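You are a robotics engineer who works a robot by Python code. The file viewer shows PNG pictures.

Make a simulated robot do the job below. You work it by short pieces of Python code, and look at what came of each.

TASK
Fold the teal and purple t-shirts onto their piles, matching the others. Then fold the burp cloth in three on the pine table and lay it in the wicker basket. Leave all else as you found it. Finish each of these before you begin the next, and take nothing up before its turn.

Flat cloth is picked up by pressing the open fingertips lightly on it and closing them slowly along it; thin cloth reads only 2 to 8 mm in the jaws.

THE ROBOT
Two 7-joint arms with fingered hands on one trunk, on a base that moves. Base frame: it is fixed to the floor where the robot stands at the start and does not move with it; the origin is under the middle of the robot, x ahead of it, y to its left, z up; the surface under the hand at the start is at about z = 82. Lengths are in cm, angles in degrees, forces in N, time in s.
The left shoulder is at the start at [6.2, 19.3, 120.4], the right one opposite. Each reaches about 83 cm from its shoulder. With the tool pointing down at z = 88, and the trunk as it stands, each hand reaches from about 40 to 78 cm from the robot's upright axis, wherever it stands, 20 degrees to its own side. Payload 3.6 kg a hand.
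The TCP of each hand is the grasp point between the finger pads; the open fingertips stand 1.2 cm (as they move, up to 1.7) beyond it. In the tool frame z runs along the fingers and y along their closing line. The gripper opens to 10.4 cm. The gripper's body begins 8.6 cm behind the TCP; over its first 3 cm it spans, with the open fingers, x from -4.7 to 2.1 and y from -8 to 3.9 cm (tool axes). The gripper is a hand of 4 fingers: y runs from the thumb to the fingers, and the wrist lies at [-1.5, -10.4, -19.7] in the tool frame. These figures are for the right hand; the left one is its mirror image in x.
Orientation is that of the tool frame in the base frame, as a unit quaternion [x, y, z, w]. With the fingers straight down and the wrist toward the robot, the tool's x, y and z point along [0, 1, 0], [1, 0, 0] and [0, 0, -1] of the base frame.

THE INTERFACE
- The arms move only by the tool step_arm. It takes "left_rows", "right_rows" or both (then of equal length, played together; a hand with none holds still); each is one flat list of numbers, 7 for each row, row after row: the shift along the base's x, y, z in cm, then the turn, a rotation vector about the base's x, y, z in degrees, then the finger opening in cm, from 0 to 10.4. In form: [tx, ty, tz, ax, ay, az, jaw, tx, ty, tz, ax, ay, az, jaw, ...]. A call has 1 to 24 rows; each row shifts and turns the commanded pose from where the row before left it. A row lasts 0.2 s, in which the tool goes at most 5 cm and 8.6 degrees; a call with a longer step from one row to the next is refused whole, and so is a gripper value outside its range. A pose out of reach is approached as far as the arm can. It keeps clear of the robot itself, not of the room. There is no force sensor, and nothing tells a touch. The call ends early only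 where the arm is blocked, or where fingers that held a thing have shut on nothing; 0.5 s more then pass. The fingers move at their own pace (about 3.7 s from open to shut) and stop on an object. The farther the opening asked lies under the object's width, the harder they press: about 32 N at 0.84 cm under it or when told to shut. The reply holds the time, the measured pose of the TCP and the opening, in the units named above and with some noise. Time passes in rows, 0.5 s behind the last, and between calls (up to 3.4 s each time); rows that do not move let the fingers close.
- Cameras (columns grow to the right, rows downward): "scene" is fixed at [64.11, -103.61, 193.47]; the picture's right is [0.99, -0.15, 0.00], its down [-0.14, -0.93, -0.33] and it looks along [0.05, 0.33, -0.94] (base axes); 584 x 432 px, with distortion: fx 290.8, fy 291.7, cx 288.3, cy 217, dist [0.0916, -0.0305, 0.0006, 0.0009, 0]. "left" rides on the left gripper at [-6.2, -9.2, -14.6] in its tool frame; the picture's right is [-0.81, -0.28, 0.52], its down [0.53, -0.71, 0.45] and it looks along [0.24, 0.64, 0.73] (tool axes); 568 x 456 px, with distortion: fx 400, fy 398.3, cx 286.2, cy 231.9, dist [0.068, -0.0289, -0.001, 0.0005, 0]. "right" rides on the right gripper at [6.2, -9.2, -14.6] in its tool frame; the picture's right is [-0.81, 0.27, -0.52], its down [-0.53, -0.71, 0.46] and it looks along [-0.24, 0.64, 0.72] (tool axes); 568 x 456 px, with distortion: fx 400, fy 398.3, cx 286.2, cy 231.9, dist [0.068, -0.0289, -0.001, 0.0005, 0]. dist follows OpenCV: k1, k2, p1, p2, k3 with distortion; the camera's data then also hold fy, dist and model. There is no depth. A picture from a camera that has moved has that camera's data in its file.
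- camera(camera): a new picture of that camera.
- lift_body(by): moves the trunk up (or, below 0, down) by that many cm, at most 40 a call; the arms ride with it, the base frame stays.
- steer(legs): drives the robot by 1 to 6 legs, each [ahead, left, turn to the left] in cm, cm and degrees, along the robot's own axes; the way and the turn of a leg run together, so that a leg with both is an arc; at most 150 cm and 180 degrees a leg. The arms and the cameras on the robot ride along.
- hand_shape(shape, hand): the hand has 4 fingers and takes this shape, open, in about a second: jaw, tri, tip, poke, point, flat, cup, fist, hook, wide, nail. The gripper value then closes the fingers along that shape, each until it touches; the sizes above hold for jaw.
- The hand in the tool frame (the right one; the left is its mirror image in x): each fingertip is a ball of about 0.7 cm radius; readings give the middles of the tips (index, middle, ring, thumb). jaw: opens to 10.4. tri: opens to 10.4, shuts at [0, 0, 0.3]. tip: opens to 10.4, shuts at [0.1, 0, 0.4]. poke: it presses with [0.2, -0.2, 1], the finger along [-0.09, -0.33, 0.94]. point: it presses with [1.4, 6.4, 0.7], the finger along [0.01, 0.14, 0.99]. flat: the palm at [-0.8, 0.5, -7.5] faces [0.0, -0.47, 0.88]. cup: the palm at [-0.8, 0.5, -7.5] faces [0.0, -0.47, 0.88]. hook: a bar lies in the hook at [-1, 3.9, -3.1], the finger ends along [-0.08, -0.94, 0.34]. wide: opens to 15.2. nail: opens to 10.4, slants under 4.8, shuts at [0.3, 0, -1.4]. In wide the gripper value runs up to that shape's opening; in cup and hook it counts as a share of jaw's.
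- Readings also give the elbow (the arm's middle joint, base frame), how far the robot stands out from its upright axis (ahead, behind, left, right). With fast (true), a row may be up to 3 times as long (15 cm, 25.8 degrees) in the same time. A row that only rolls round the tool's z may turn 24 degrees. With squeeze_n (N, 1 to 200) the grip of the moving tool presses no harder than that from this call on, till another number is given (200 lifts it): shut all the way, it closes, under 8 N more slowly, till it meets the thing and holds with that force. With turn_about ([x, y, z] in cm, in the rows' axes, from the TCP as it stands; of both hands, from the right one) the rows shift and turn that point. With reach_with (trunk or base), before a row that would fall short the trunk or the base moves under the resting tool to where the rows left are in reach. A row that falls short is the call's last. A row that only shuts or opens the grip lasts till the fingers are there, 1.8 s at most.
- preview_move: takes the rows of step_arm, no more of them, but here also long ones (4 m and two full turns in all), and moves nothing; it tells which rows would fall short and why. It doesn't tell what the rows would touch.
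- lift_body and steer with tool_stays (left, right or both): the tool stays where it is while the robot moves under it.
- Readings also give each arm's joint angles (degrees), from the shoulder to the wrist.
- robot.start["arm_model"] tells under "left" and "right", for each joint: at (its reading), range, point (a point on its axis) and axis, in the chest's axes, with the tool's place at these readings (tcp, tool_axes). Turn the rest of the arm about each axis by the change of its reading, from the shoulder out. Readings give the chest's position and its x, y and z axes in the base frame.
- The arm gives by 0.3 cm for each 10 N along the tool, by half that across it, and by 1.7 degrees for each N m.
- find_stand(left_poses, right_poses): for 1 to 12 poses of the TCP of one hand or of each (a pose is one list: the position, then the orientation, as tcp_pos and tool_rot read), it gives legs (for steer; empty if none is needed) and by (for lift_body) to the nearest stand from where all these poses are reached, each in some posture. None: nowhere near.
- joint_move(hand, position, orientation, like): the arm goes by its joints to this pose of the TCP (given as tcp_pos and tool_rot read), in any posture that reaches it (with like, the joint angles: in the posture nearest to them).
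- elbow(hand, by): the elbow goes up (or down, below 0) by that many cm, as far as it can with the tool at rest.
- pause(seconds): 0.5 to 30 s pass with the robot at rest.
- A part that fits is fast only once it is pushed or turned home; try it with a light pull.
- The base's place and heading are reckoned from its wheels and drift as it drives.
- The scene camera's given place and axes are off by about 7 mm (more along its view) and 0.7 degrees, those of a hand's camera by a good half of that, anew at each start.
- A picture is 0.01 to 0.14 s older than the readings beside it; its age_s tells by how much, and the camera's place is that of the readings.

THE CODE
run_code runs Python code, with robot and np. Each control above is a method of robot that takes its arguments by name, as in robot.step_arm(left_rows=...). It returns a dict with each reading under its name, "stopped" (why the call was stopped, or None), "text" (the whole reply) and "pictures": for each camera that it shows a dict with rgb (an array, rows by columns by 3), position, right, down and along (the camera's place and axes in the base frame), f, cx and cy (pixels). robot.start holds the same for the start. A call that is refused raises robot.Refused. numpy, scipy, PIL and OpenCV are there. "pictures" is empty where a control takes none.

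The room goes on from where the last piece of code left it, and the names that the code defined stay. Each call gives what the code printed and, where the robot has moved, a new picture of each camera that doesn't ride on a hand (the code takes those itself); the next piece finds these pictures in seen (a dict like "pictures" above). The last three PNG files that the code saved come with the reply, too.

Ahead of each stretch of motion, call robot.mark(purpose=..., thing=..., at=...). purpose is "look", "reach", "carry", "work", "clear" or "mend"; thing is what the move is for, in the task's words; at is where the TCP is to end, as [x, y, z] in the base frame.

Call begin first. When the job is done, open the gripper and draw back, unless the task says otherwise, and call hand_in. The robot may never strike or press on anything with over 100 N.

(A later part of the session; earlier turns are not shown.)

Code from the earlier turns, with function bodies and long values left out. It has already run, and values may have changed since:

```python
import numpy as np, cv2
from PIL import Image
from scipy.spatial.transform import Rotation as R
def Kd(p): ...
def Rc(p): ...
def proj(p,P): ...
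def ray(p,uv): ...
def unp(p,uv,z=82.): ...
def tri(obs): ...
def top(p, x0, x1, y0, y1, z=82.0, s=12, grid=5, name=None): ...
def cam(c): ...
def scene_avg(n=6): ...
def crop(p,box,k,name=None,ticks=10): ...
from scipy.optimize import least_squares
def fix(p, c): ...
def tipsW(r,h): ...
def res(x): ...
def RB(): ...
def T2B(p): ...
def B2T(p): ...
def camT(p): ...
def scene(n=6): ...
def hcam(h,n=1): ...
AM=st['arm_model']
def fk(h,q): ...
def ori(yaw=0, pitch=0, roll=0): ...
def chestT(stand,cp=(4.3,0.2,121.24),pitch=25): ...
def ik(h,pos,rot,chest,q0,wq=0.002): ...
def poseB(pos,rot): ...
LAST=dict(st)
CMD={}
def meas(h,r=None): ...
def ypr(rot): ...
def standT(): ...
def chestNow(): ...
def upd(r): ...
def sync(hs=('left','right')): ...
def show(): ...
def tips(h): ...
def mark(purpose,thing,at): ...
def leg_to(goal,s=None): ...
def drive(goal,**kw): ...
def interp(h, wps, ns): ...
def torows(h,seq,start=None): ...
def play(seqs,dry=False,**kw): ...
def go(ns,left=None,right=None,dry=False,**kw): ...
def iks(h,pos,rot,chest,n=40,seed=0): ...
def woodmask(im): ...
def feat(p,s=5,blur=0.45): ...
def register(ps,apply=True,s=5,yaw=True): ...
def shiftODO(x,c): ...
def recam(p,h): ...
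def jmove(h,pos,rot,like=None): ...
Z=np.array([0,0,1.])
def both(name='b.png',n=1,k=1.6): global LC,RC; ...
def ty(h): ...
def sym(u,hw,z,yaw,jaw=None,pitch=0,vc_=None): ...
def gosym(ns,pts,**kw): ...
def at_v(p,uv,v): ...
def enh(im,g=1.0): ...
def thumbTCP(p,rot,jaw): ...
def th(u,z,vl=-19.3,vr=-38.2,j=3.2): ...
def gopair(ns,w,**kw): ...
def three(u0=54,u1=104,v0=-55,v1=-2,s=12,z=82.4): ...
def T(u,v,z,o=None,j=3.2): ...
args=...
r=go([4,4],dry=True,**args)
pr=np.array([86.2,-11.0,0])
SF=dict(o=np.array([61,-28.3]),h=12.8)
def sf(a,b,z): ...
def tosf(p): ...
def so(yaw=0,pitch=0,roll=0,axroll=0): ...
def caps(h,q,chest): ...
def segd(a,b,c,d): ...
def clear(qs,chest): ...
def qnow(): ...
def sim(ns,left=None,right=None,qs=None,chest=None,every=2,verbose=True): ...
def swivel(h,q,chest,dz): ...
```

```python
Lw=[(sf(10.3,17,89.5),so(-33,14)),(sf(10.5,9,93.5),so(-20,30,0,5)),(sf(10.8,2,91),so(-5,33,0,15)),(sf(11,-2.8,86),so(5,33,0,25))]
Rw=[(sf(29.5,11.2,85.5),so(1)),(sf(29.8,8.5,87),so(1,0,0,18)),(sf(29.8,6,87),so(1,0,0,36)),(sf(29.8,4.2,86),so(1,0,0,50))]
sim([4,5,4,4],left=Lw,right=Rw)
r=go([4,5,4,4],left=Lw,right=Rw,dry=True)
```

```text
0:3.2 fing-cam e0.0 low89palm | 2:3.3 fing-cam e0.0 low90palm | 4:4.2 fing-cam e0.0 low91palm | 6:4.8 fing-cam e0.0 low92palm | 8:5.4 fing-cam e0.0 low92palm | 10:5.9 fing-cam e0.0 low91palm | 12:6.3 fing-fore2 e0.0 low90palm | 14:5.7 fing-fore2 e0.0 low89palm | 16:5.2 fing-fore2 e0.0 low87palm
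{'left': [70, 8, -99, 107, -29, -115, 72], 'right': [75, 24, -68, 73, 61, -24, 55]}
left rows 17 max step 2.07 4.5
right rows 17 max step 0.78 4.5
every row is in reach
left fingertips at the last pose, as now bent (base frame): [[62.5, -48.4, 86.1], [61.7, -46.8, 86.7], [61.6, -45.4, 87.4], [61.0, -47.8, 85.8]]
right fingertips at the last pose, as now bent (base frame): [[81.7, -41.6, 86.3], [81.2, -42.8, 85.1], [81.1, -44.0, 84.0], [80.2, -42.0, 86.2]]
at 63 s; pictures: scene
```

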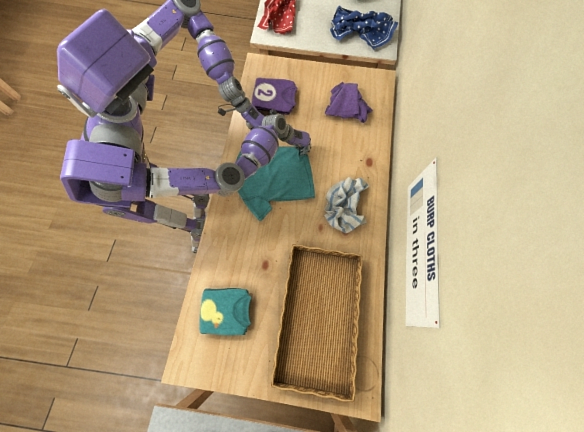

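```python
mark('work','teal t-shirt',sf(11,-2.8,86))
go([4,5],left=Lw[:2],right=Rw[:2])
both('b.png',n=2); S=scene(); crop(S,(200,110,340,240),8,'a.png',ticks=20)
```

```text
left [ 69.36 -17.22  93.45] [-9.7 28.   5.1] jaw 0.57 err [ 0.11 -0.03 -0.05] q [94, 57, -107, 144, -12, -72, 88] elb [ 44.  13. 113.]
right [ 88.22 -13.47  87.01] [13.7  0.3 17.9] jaw 0.33 err [ 0.05 -0.06  0.01] q [90, 11, -79, 72, 37, -56, 72] elb [ 68. -50. 108.]
stand [ 29.7 -35.2  11.9] chest [ 33.8 -34.  121.2] t 65.0
at 65 s; pictures: scene, b.png, a.png
```

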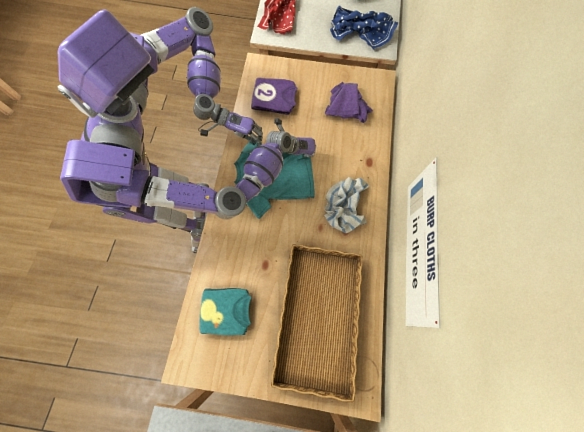

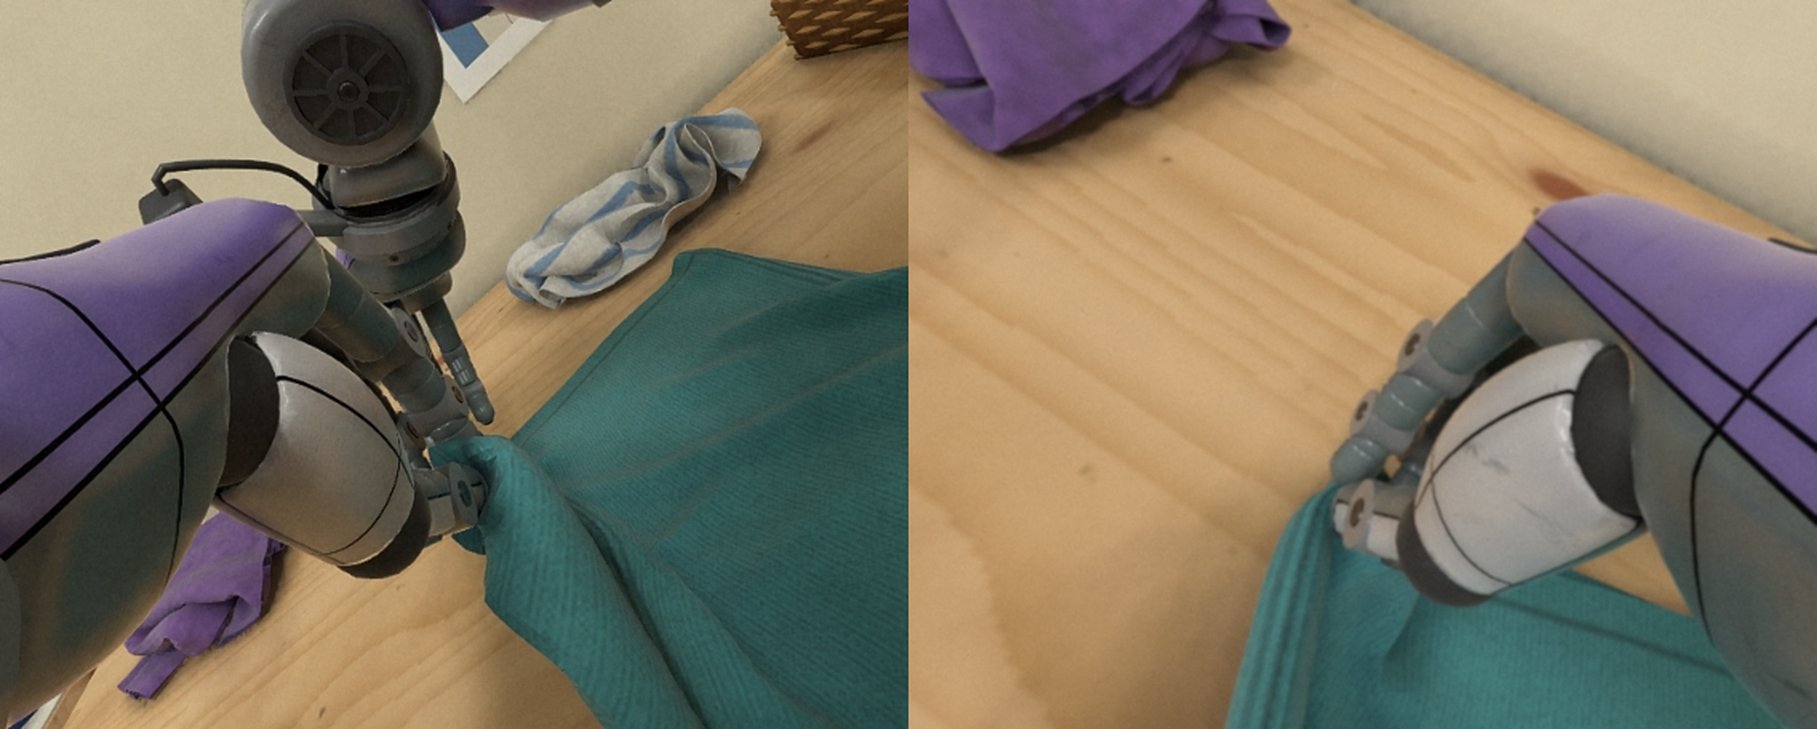

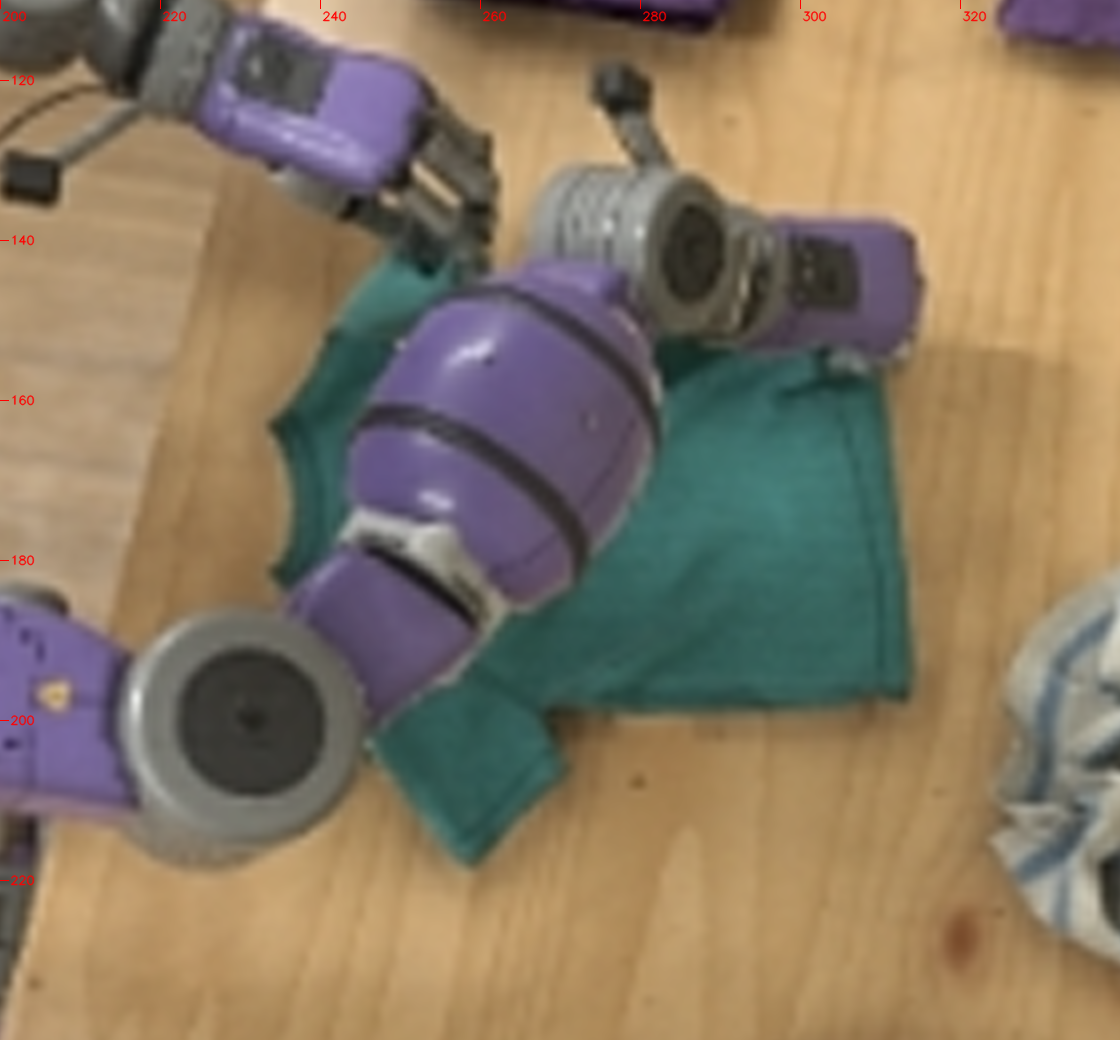

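```python
def dots(p,im,box,k,pts,col=(255,0,0)):
    for uv in proj(p,pts): cv2.circle(im,(int((uv[0]-box[0])*k),int((uv[1]-box[1])*k)),4,col,1)
    return im
b=(150,230,420,456); a=enh(crop(RC,b,4,ticks=20)); dots(RC,a,b,4,tips('right')); Image.fromarray(a).save('a.png')
b=(240,190,400,340); a=enh(crop(LC,b,6,ticks=20)); dots(LC,a,b,6,tips('right')); Image.fromarray(a).save('b.png')
a=top(S,54,104,-55,-2,s=18,z=82.4,name='c.png'); print(LAST['right_fingertips'])
print(unp(S,[(234,163.3),(233.8,182),(313.8,198),(269,198.5),(259,219)],82.3))
```

```text
[[0.75, 1.07, 0.39], [-1.06, 0.47, 0.24], [-2.66, 0.3, -0.01], [0.11, -0.33, 0.09]]
[[ 59.83503473 -21.91882655  82.3       ]
 [ 61.57836698 -30.56264115  82.3       ]
 [ 95.74296659 -32.52901286  82.3       ]
 [ 77.44751069 -35.61834659  82.3       ]
 [ 75.00478564 -45.03277221  82.3       ]]
at 65 s; pictures: a.png, b.png, c.png
```

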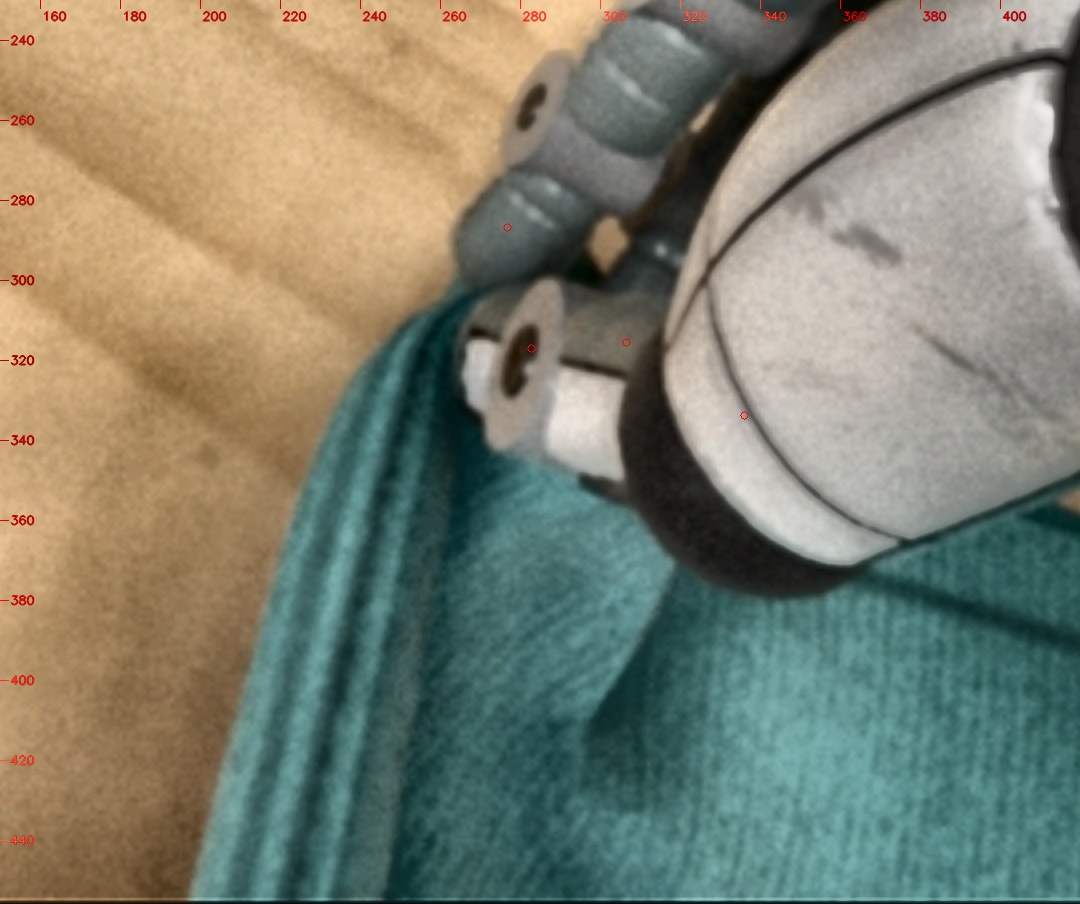

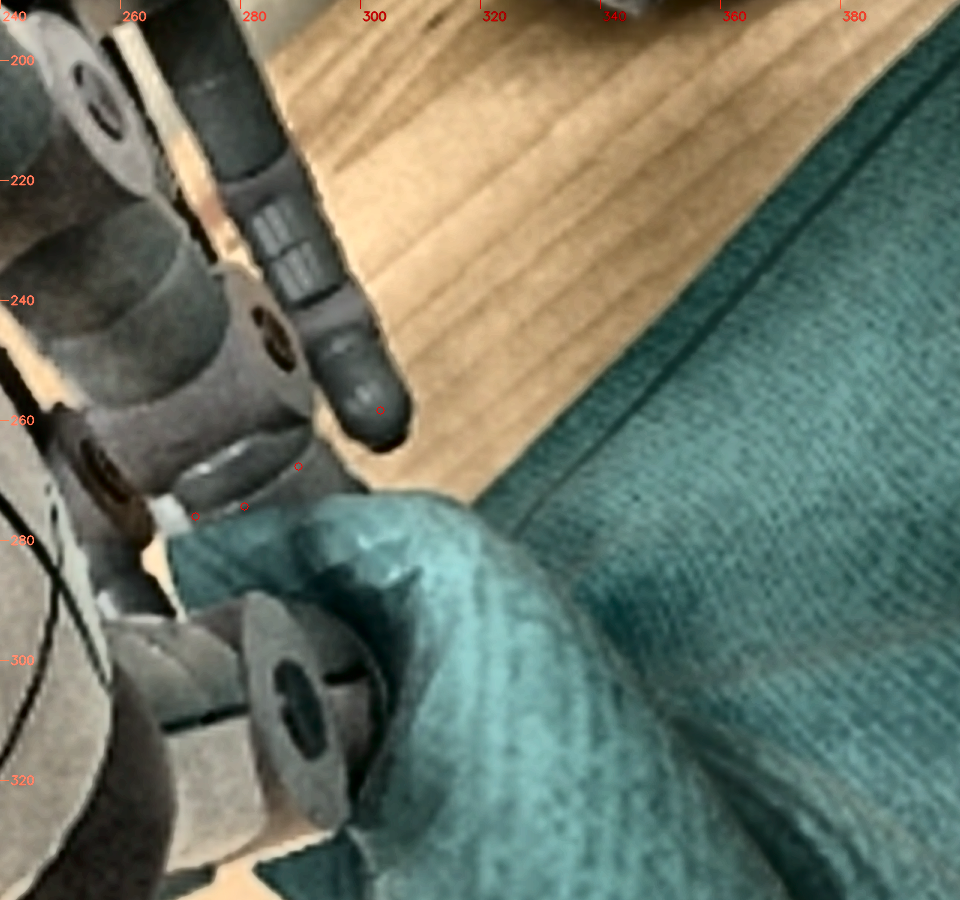

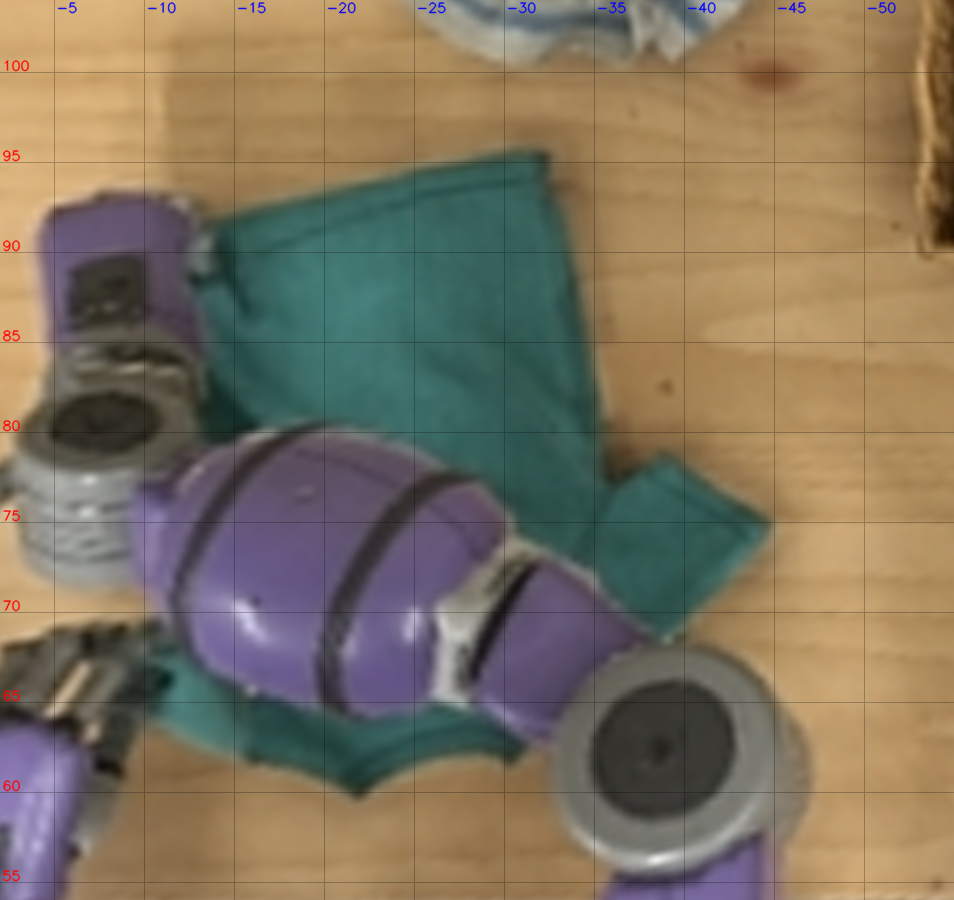

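```python
Lw2=[(sf(10.8,3,91),so(-12,30,0,10)),(sf(11,-1.8,85.8),so(-5,28,0,15))]
Rw2=[(sf(29.8,6,87),so(1,0,0,36)),(sf(29.8,4.2,85.8),so(1,0,0,50))]
sim([4,4],left=Lw2,right=Rw2)
go([4,4],left=Lw2,right=Rw2)
both('b.png',n=2); S=scene(); crop(S,(200,110,340,240),8,'a.png',ticks=20)
```

```text
1:5.7 fing-cam e0.0 low91palm | 3:6.2 fing-cam e0.0 low90palm | 5:6.6 fing-cam e0.0 low89palm | 7:6.5 fing-fore2 e0.0 low87palm
{'left': [82, 17, -105, 118, -12, -106, 87], 'right': [79, 25, -74, 73, 61, -20, 60]}
left [ 72.16 -27.63  85.81] [ 0.1 25.9 16.9] jaw 0.57 err [ 0.04 -0.01  0.01] q [82, 17, -106, 118, -12, -106, 87] elb [ 55.  -3. 103.]
right [ 89.21 -17.69  85.88] [13.4  0.7 50.4] jaw 0.33 err [ 0.08 -0.09  0.08] q [79, 26, -74, 73, 62, -20, 60] elb [ 65. -58. 104.]
stand [ 29.7 -35.2  11.9] chest [ 33.8 -34.1 121.2] t 67.2
at 67 s; pictures: scene, b.png, a.png
```

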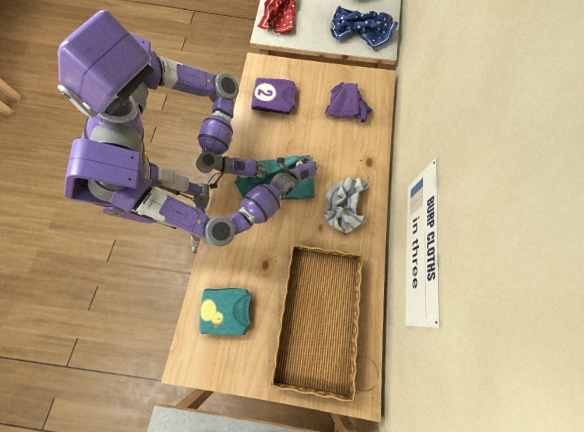

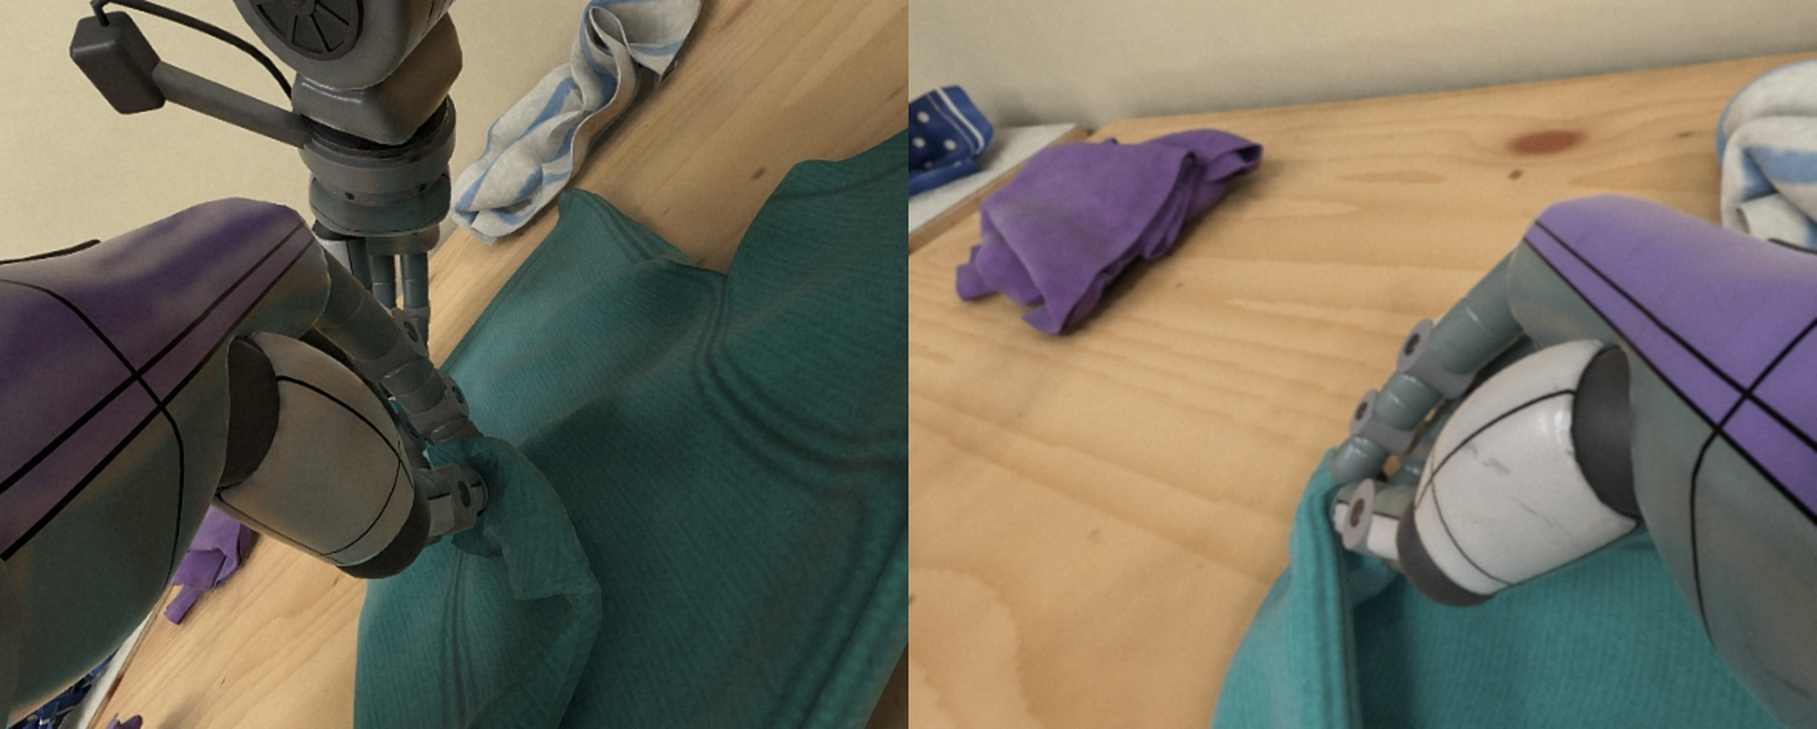

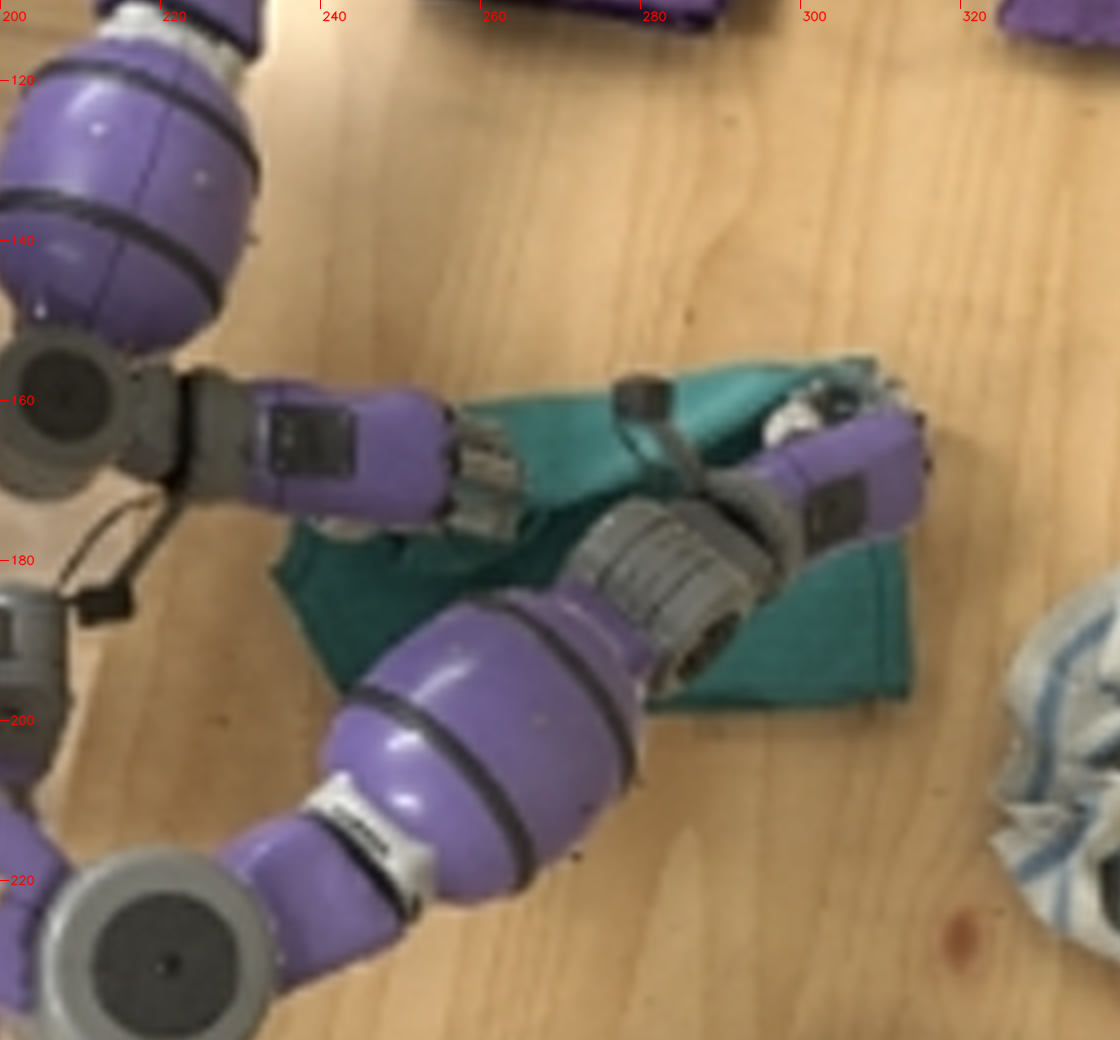

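```python
def topsf(p,a0=-5,a1=40,b0=-25,b1=22,z=82.5,s=14,grid=5):
    q=dict(p); Rz=R.from_euler('z',-SF['h'],degrees=True)
    q['position']=Rz.apply(p['position']-np.r_[SF['o'],0])
    for k in('right','down','along'): q[k]=Rz.apply(p[k])
    return top(q,a0,a1,b0,b1,z=z,s=s,grid=grid)
def threesf(**kw): Image.fromarray(np.hstack([topsf(p,**kw) for p in (S,LC,RC)])).save('a.png')
threesf(z=83)
```

```text
at 67 s; pictures: a.png
```

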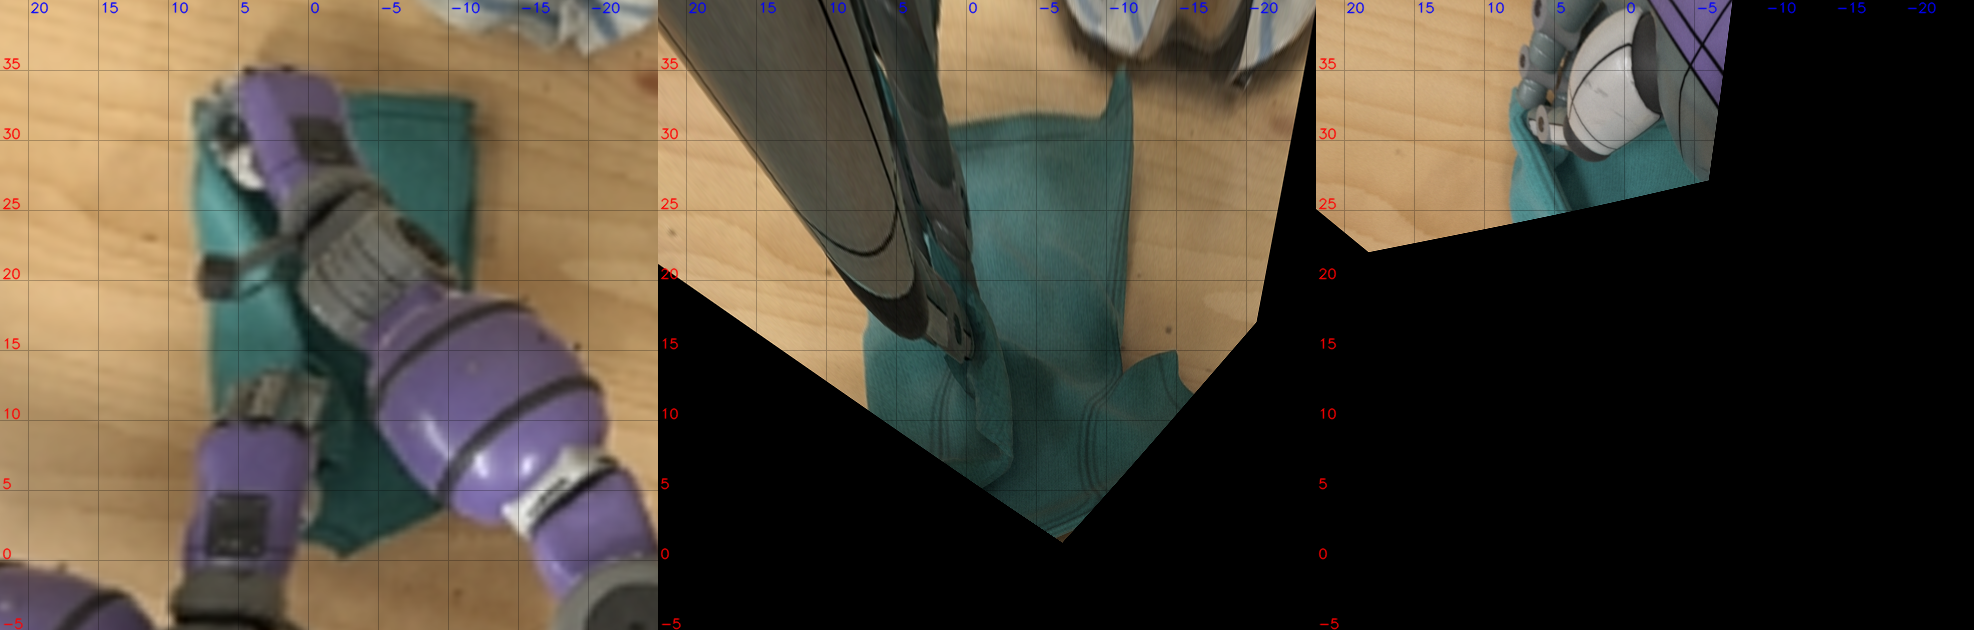

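```python
go([5],left=[(sf(10.8,2.4,85.8),so(-5,28,0,15))],right=[(sf(30.0,3.2,85.3),so(1,0,0,50))])
both('b.png',n=2); S=scene(); threesf(z=83)
```

```text
left [ 71.01 -23.55  85.8 ] [ 0.1 25.9 16.7] jaw 0.57 err [0.01 0.02 0.  ] q [83, 25, -108, 124, -14, -104, 88] elb [ 53.   1. 104.]
right [ 89.67 -18.56  85.39] [13.4  0.7 50.3] jaw 0.33 err [ 0.13 -0.03  0.09] q [80, 26, -76, 72, 67, -18, 56] elb [ 66. -59. 104.]
stand [ 29.7 -35.2  11.9] chest [ 33.8 -34.  121.2] t 68.6
at 69 s; pictures: scene, b.png, a.png
```

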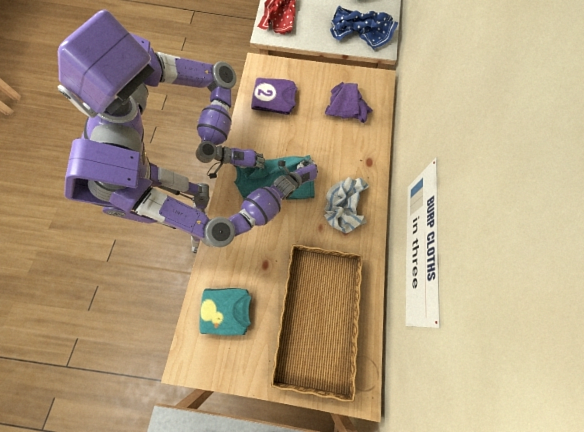

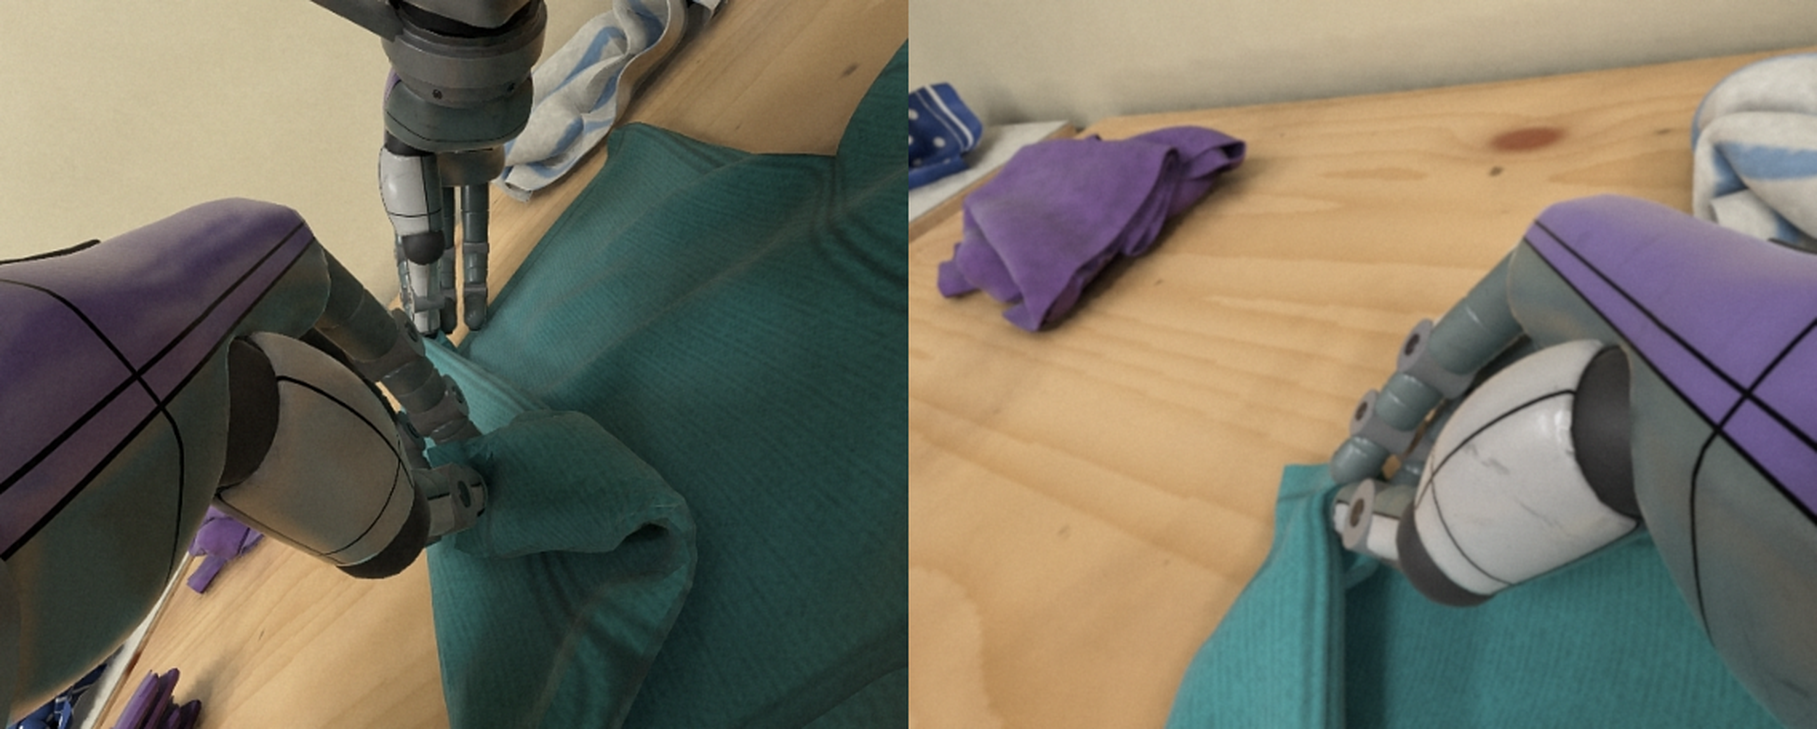

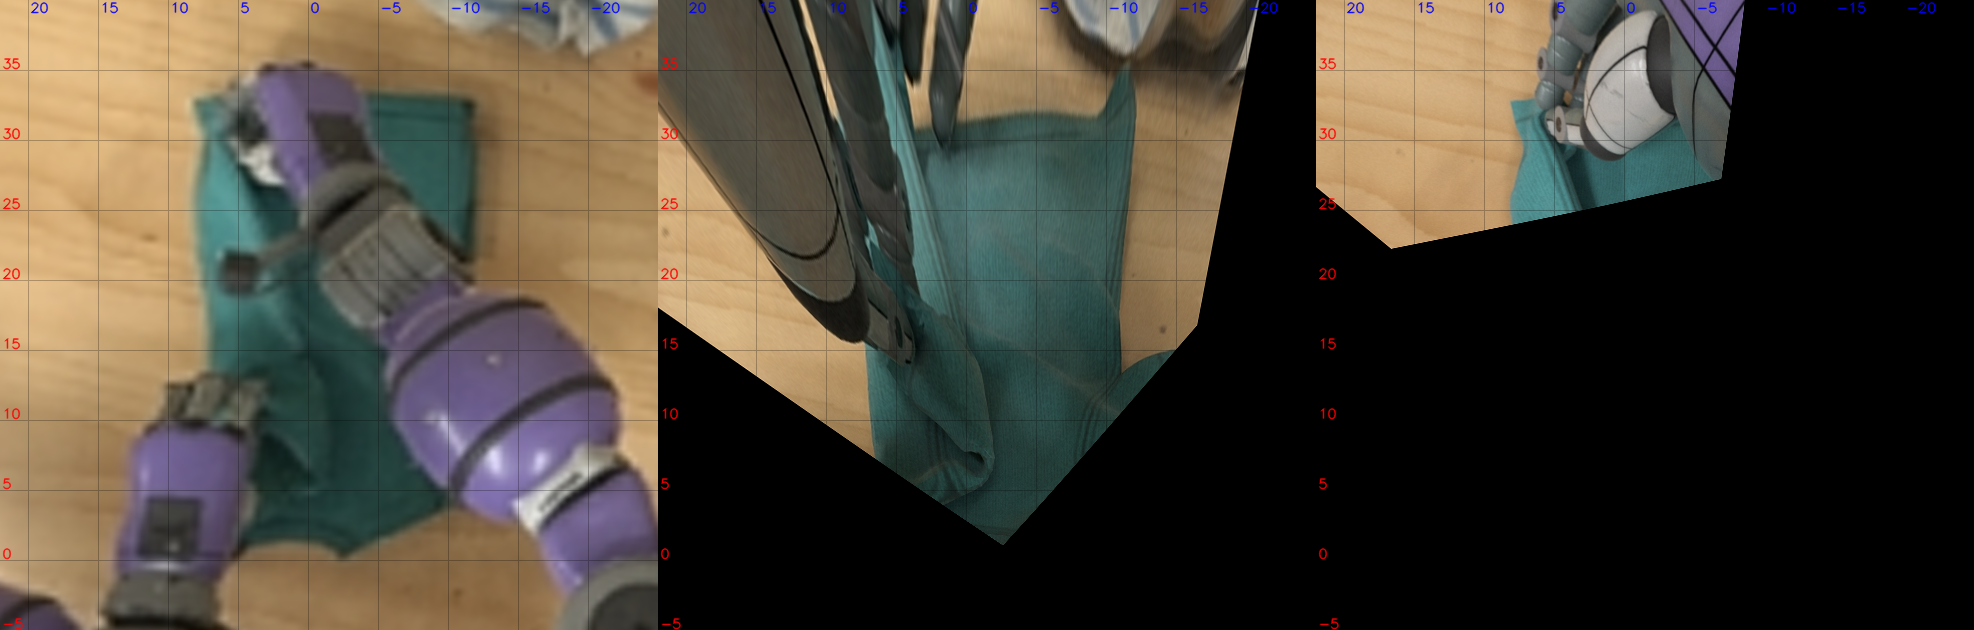

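```python
mark('mend','teal t-shirt',sf(10.6,14,91))
Lw=[(sf(10.8,5.5,90.5),so(-12,28,0,10)),(sf(10.6,10,92.5),so(-20,26,0,5)),(sf(10.4,14.5,91),so(-28,22,0,0))]
sim([3,3,3],left=Lw)
go([3,3,3],left=Lw)
both('b.png',n=2); S=scene(); threesf(z=83)
```

```text
0:8.6 fing-cam e0.0 low92palm | 2:9.6 fing-cam e0.0 low94palm | 4:11.6 fing-cam e0.0 low96palm | 6:14.1 fing-cam e0.0 low96palm | 8:16.8 fing-thumb e0.0 low95palm
{'left': [97, 73, -108, 139, -5, -42, 83], 'right': [80, 26, -76, 72, 67, -18, 56]}
left [ 67.92 -11.83  91.  ] [-15.   22.1  -0.1] jaw 0.59 err [-0.01  0.03  0.  ] q [96, 74, -108, 138, -5, -42, 83] elb [ 36.  16. 116.]
right [ 89.63 -18.55  85.36] [13.4  0.7 50.3] jaw 0.33 err [ 0.08 -0.02  0.06] q [80, 26, -76, 72, 67, -18, 56] elb [ 66. -59. 104.]
stand [ 29.7 -35.2  11.9] chest [ 33.7 -34.  121.3] t 71.0
at 71 s; pictures: scene, b.png, a.png
```

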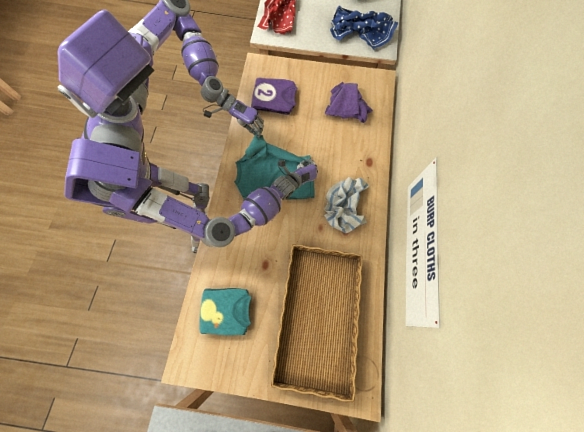

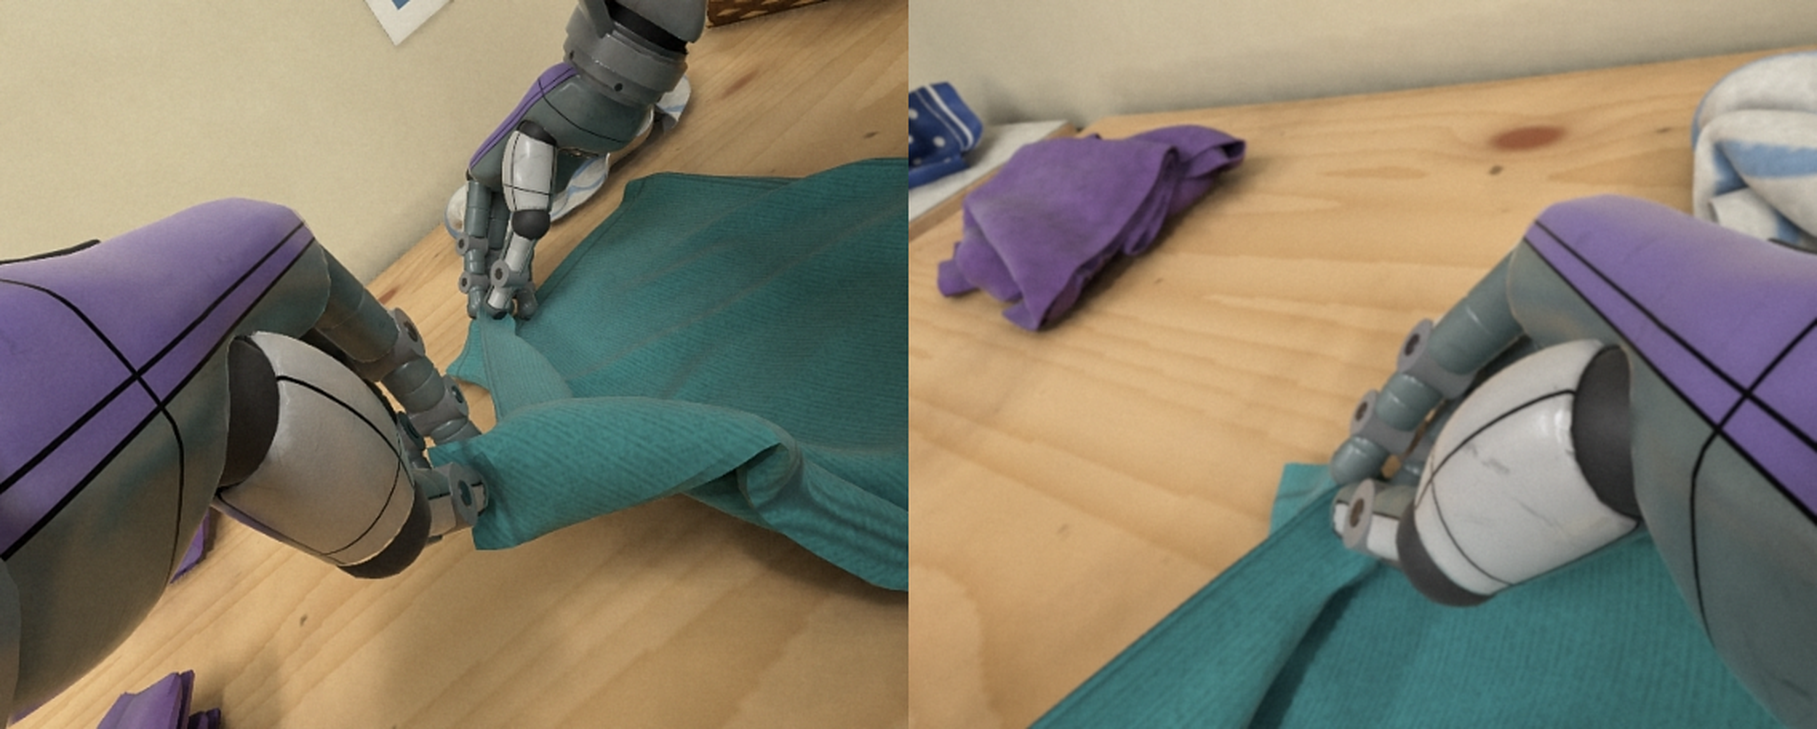

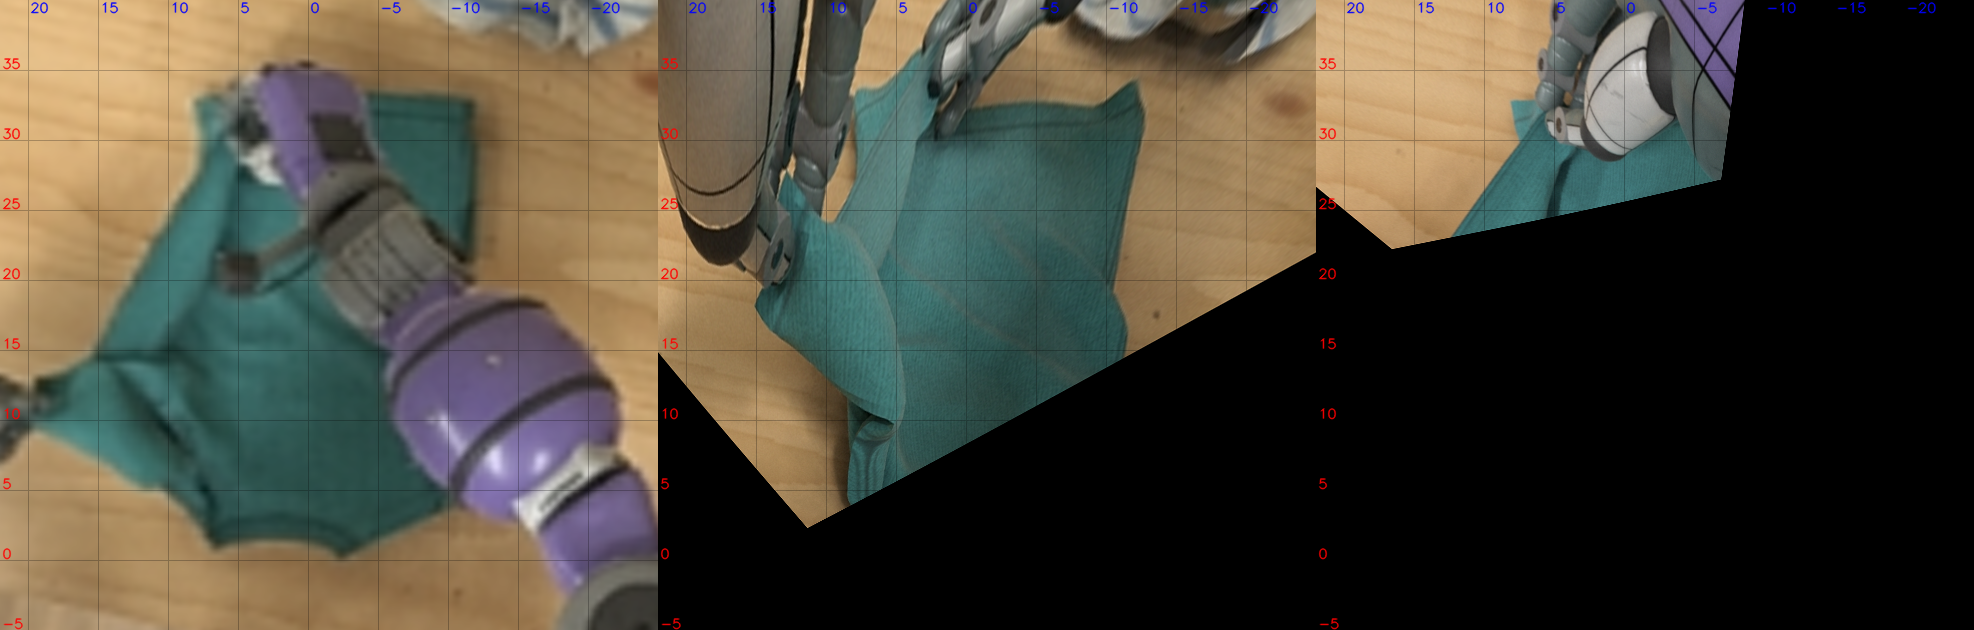

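```python
Lw=[(sf(9.8,18.5,88),so(-30,12)),(sf(9.3,20.5,85),so(-33,5))]
go([3,3],left=Lw)
both('b.png',n=2); S=scene(); threesf(z=83)
```

```text
STOPPED: stopped in row 6 (right hand): the held thing left the tool; the commanded pose is now the measured one
SHORT []
clock: 72.8
left_tcp_pos: [61.18, -24.41, 85.02]
left_tool_rot: [0.894, 0.446, 0.019, 0.041]
left_grip_width: 0.59
left_shape: jaw
left_fingertips: [[-0.56, 1.19, 0.48], [1.06, 0.46, 0.11], [2.77, 0.51, 0.04], [-0.11, -0.17, 0.02]]
left_joint angles: [109.2, 74.7, -120.7, 127.7, 26.2, -30.1, 55.7]
left_elbow: [39.2, 5.7, 117.9]
right_tcp_pos: [80.76, -43.18, 85.35]
right_tool_rot: [0.658, 0.622, 0.313, -0.287]
right_grip_width: 0.0
right_shape: jaw
right_fingertips: [[0.63, 0.6, 0.47], [-1.17, 0.4, 0.4], [-2.66, 0.3, -0.01], [-0.1, -0.43, 0.2]]
right_joint angles: [79.7, 26.2, -75.9, 71.5, 67.2, -18.2, 55.7]
right_elbow: [46.1, -74.4, 104.1]
left joints allow a turn about the tool's z of: [20.0, -130.0]
trunk travel left (down, up): [-43.5, 10.1]
robot x, y, heading: [18.51, -41.71, -5.0]
stands out: [67.0, 26.0, 56.0, 38.0]
chest position: [22.77, -41.76, 121.26]
chest axes: [[0.9033, -0.0787, -0.4218], [0.0868, 0.9962, 0.0], [0.4202, -0.0366, 0.9067]]
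stopped in row 6 (right hand): the held thing left the tool; the commanded pose is now the measured one
left [65.49 -6.3  85.02] [-20.1   5.2  -0.1] jaw 0.59 err [-0.04 -0.05  0.02] q [109, 75, -121, 128, 26, -30, 56] elb [ 36.  16. 118.]
right [ 89.67 -18.57  85.35] [13.4  0.7 50.3] jaw 0.0 err [ 0.13 -0.04  0.05] q [80, 26, -76, 72, 67, -18, 56] elb [ 66. -59. 104.]
stand [ 29.7 -35.2  11.9] chest [ 33.8 -34.1 121.3] t 72.8
Traceback (most recent call last):
  File "code40", line 3, in <module>
    go([3,3],left=Lw)
    ~~^^^^^^^^^^^^^^^
  File "code8", line 71, in go
    r=play(seqs,dry=dry,**kw)
  File "code8", line 67, in play
    print('SHORT',bad); print(r['text']); show(); sync(list(seqs)); raise RuntimeError('stopped')
                                                                    ^^^^^^^^^^^^^^^^^^^^^^^^^^^^^
RuntimeError: stopped
at 73 s; pictures: scene
```

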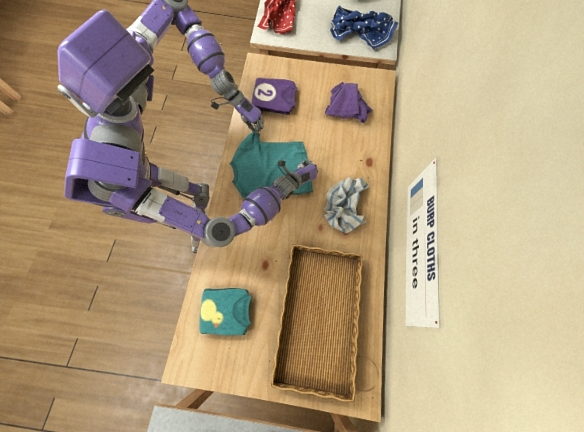

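```python
sync(['right']); both('b.png',n=2); S=scene(); threesf(z=82.5,b1=25,b0=-22)
```

```text
at 73 s; pictures: b.png, a.png
```

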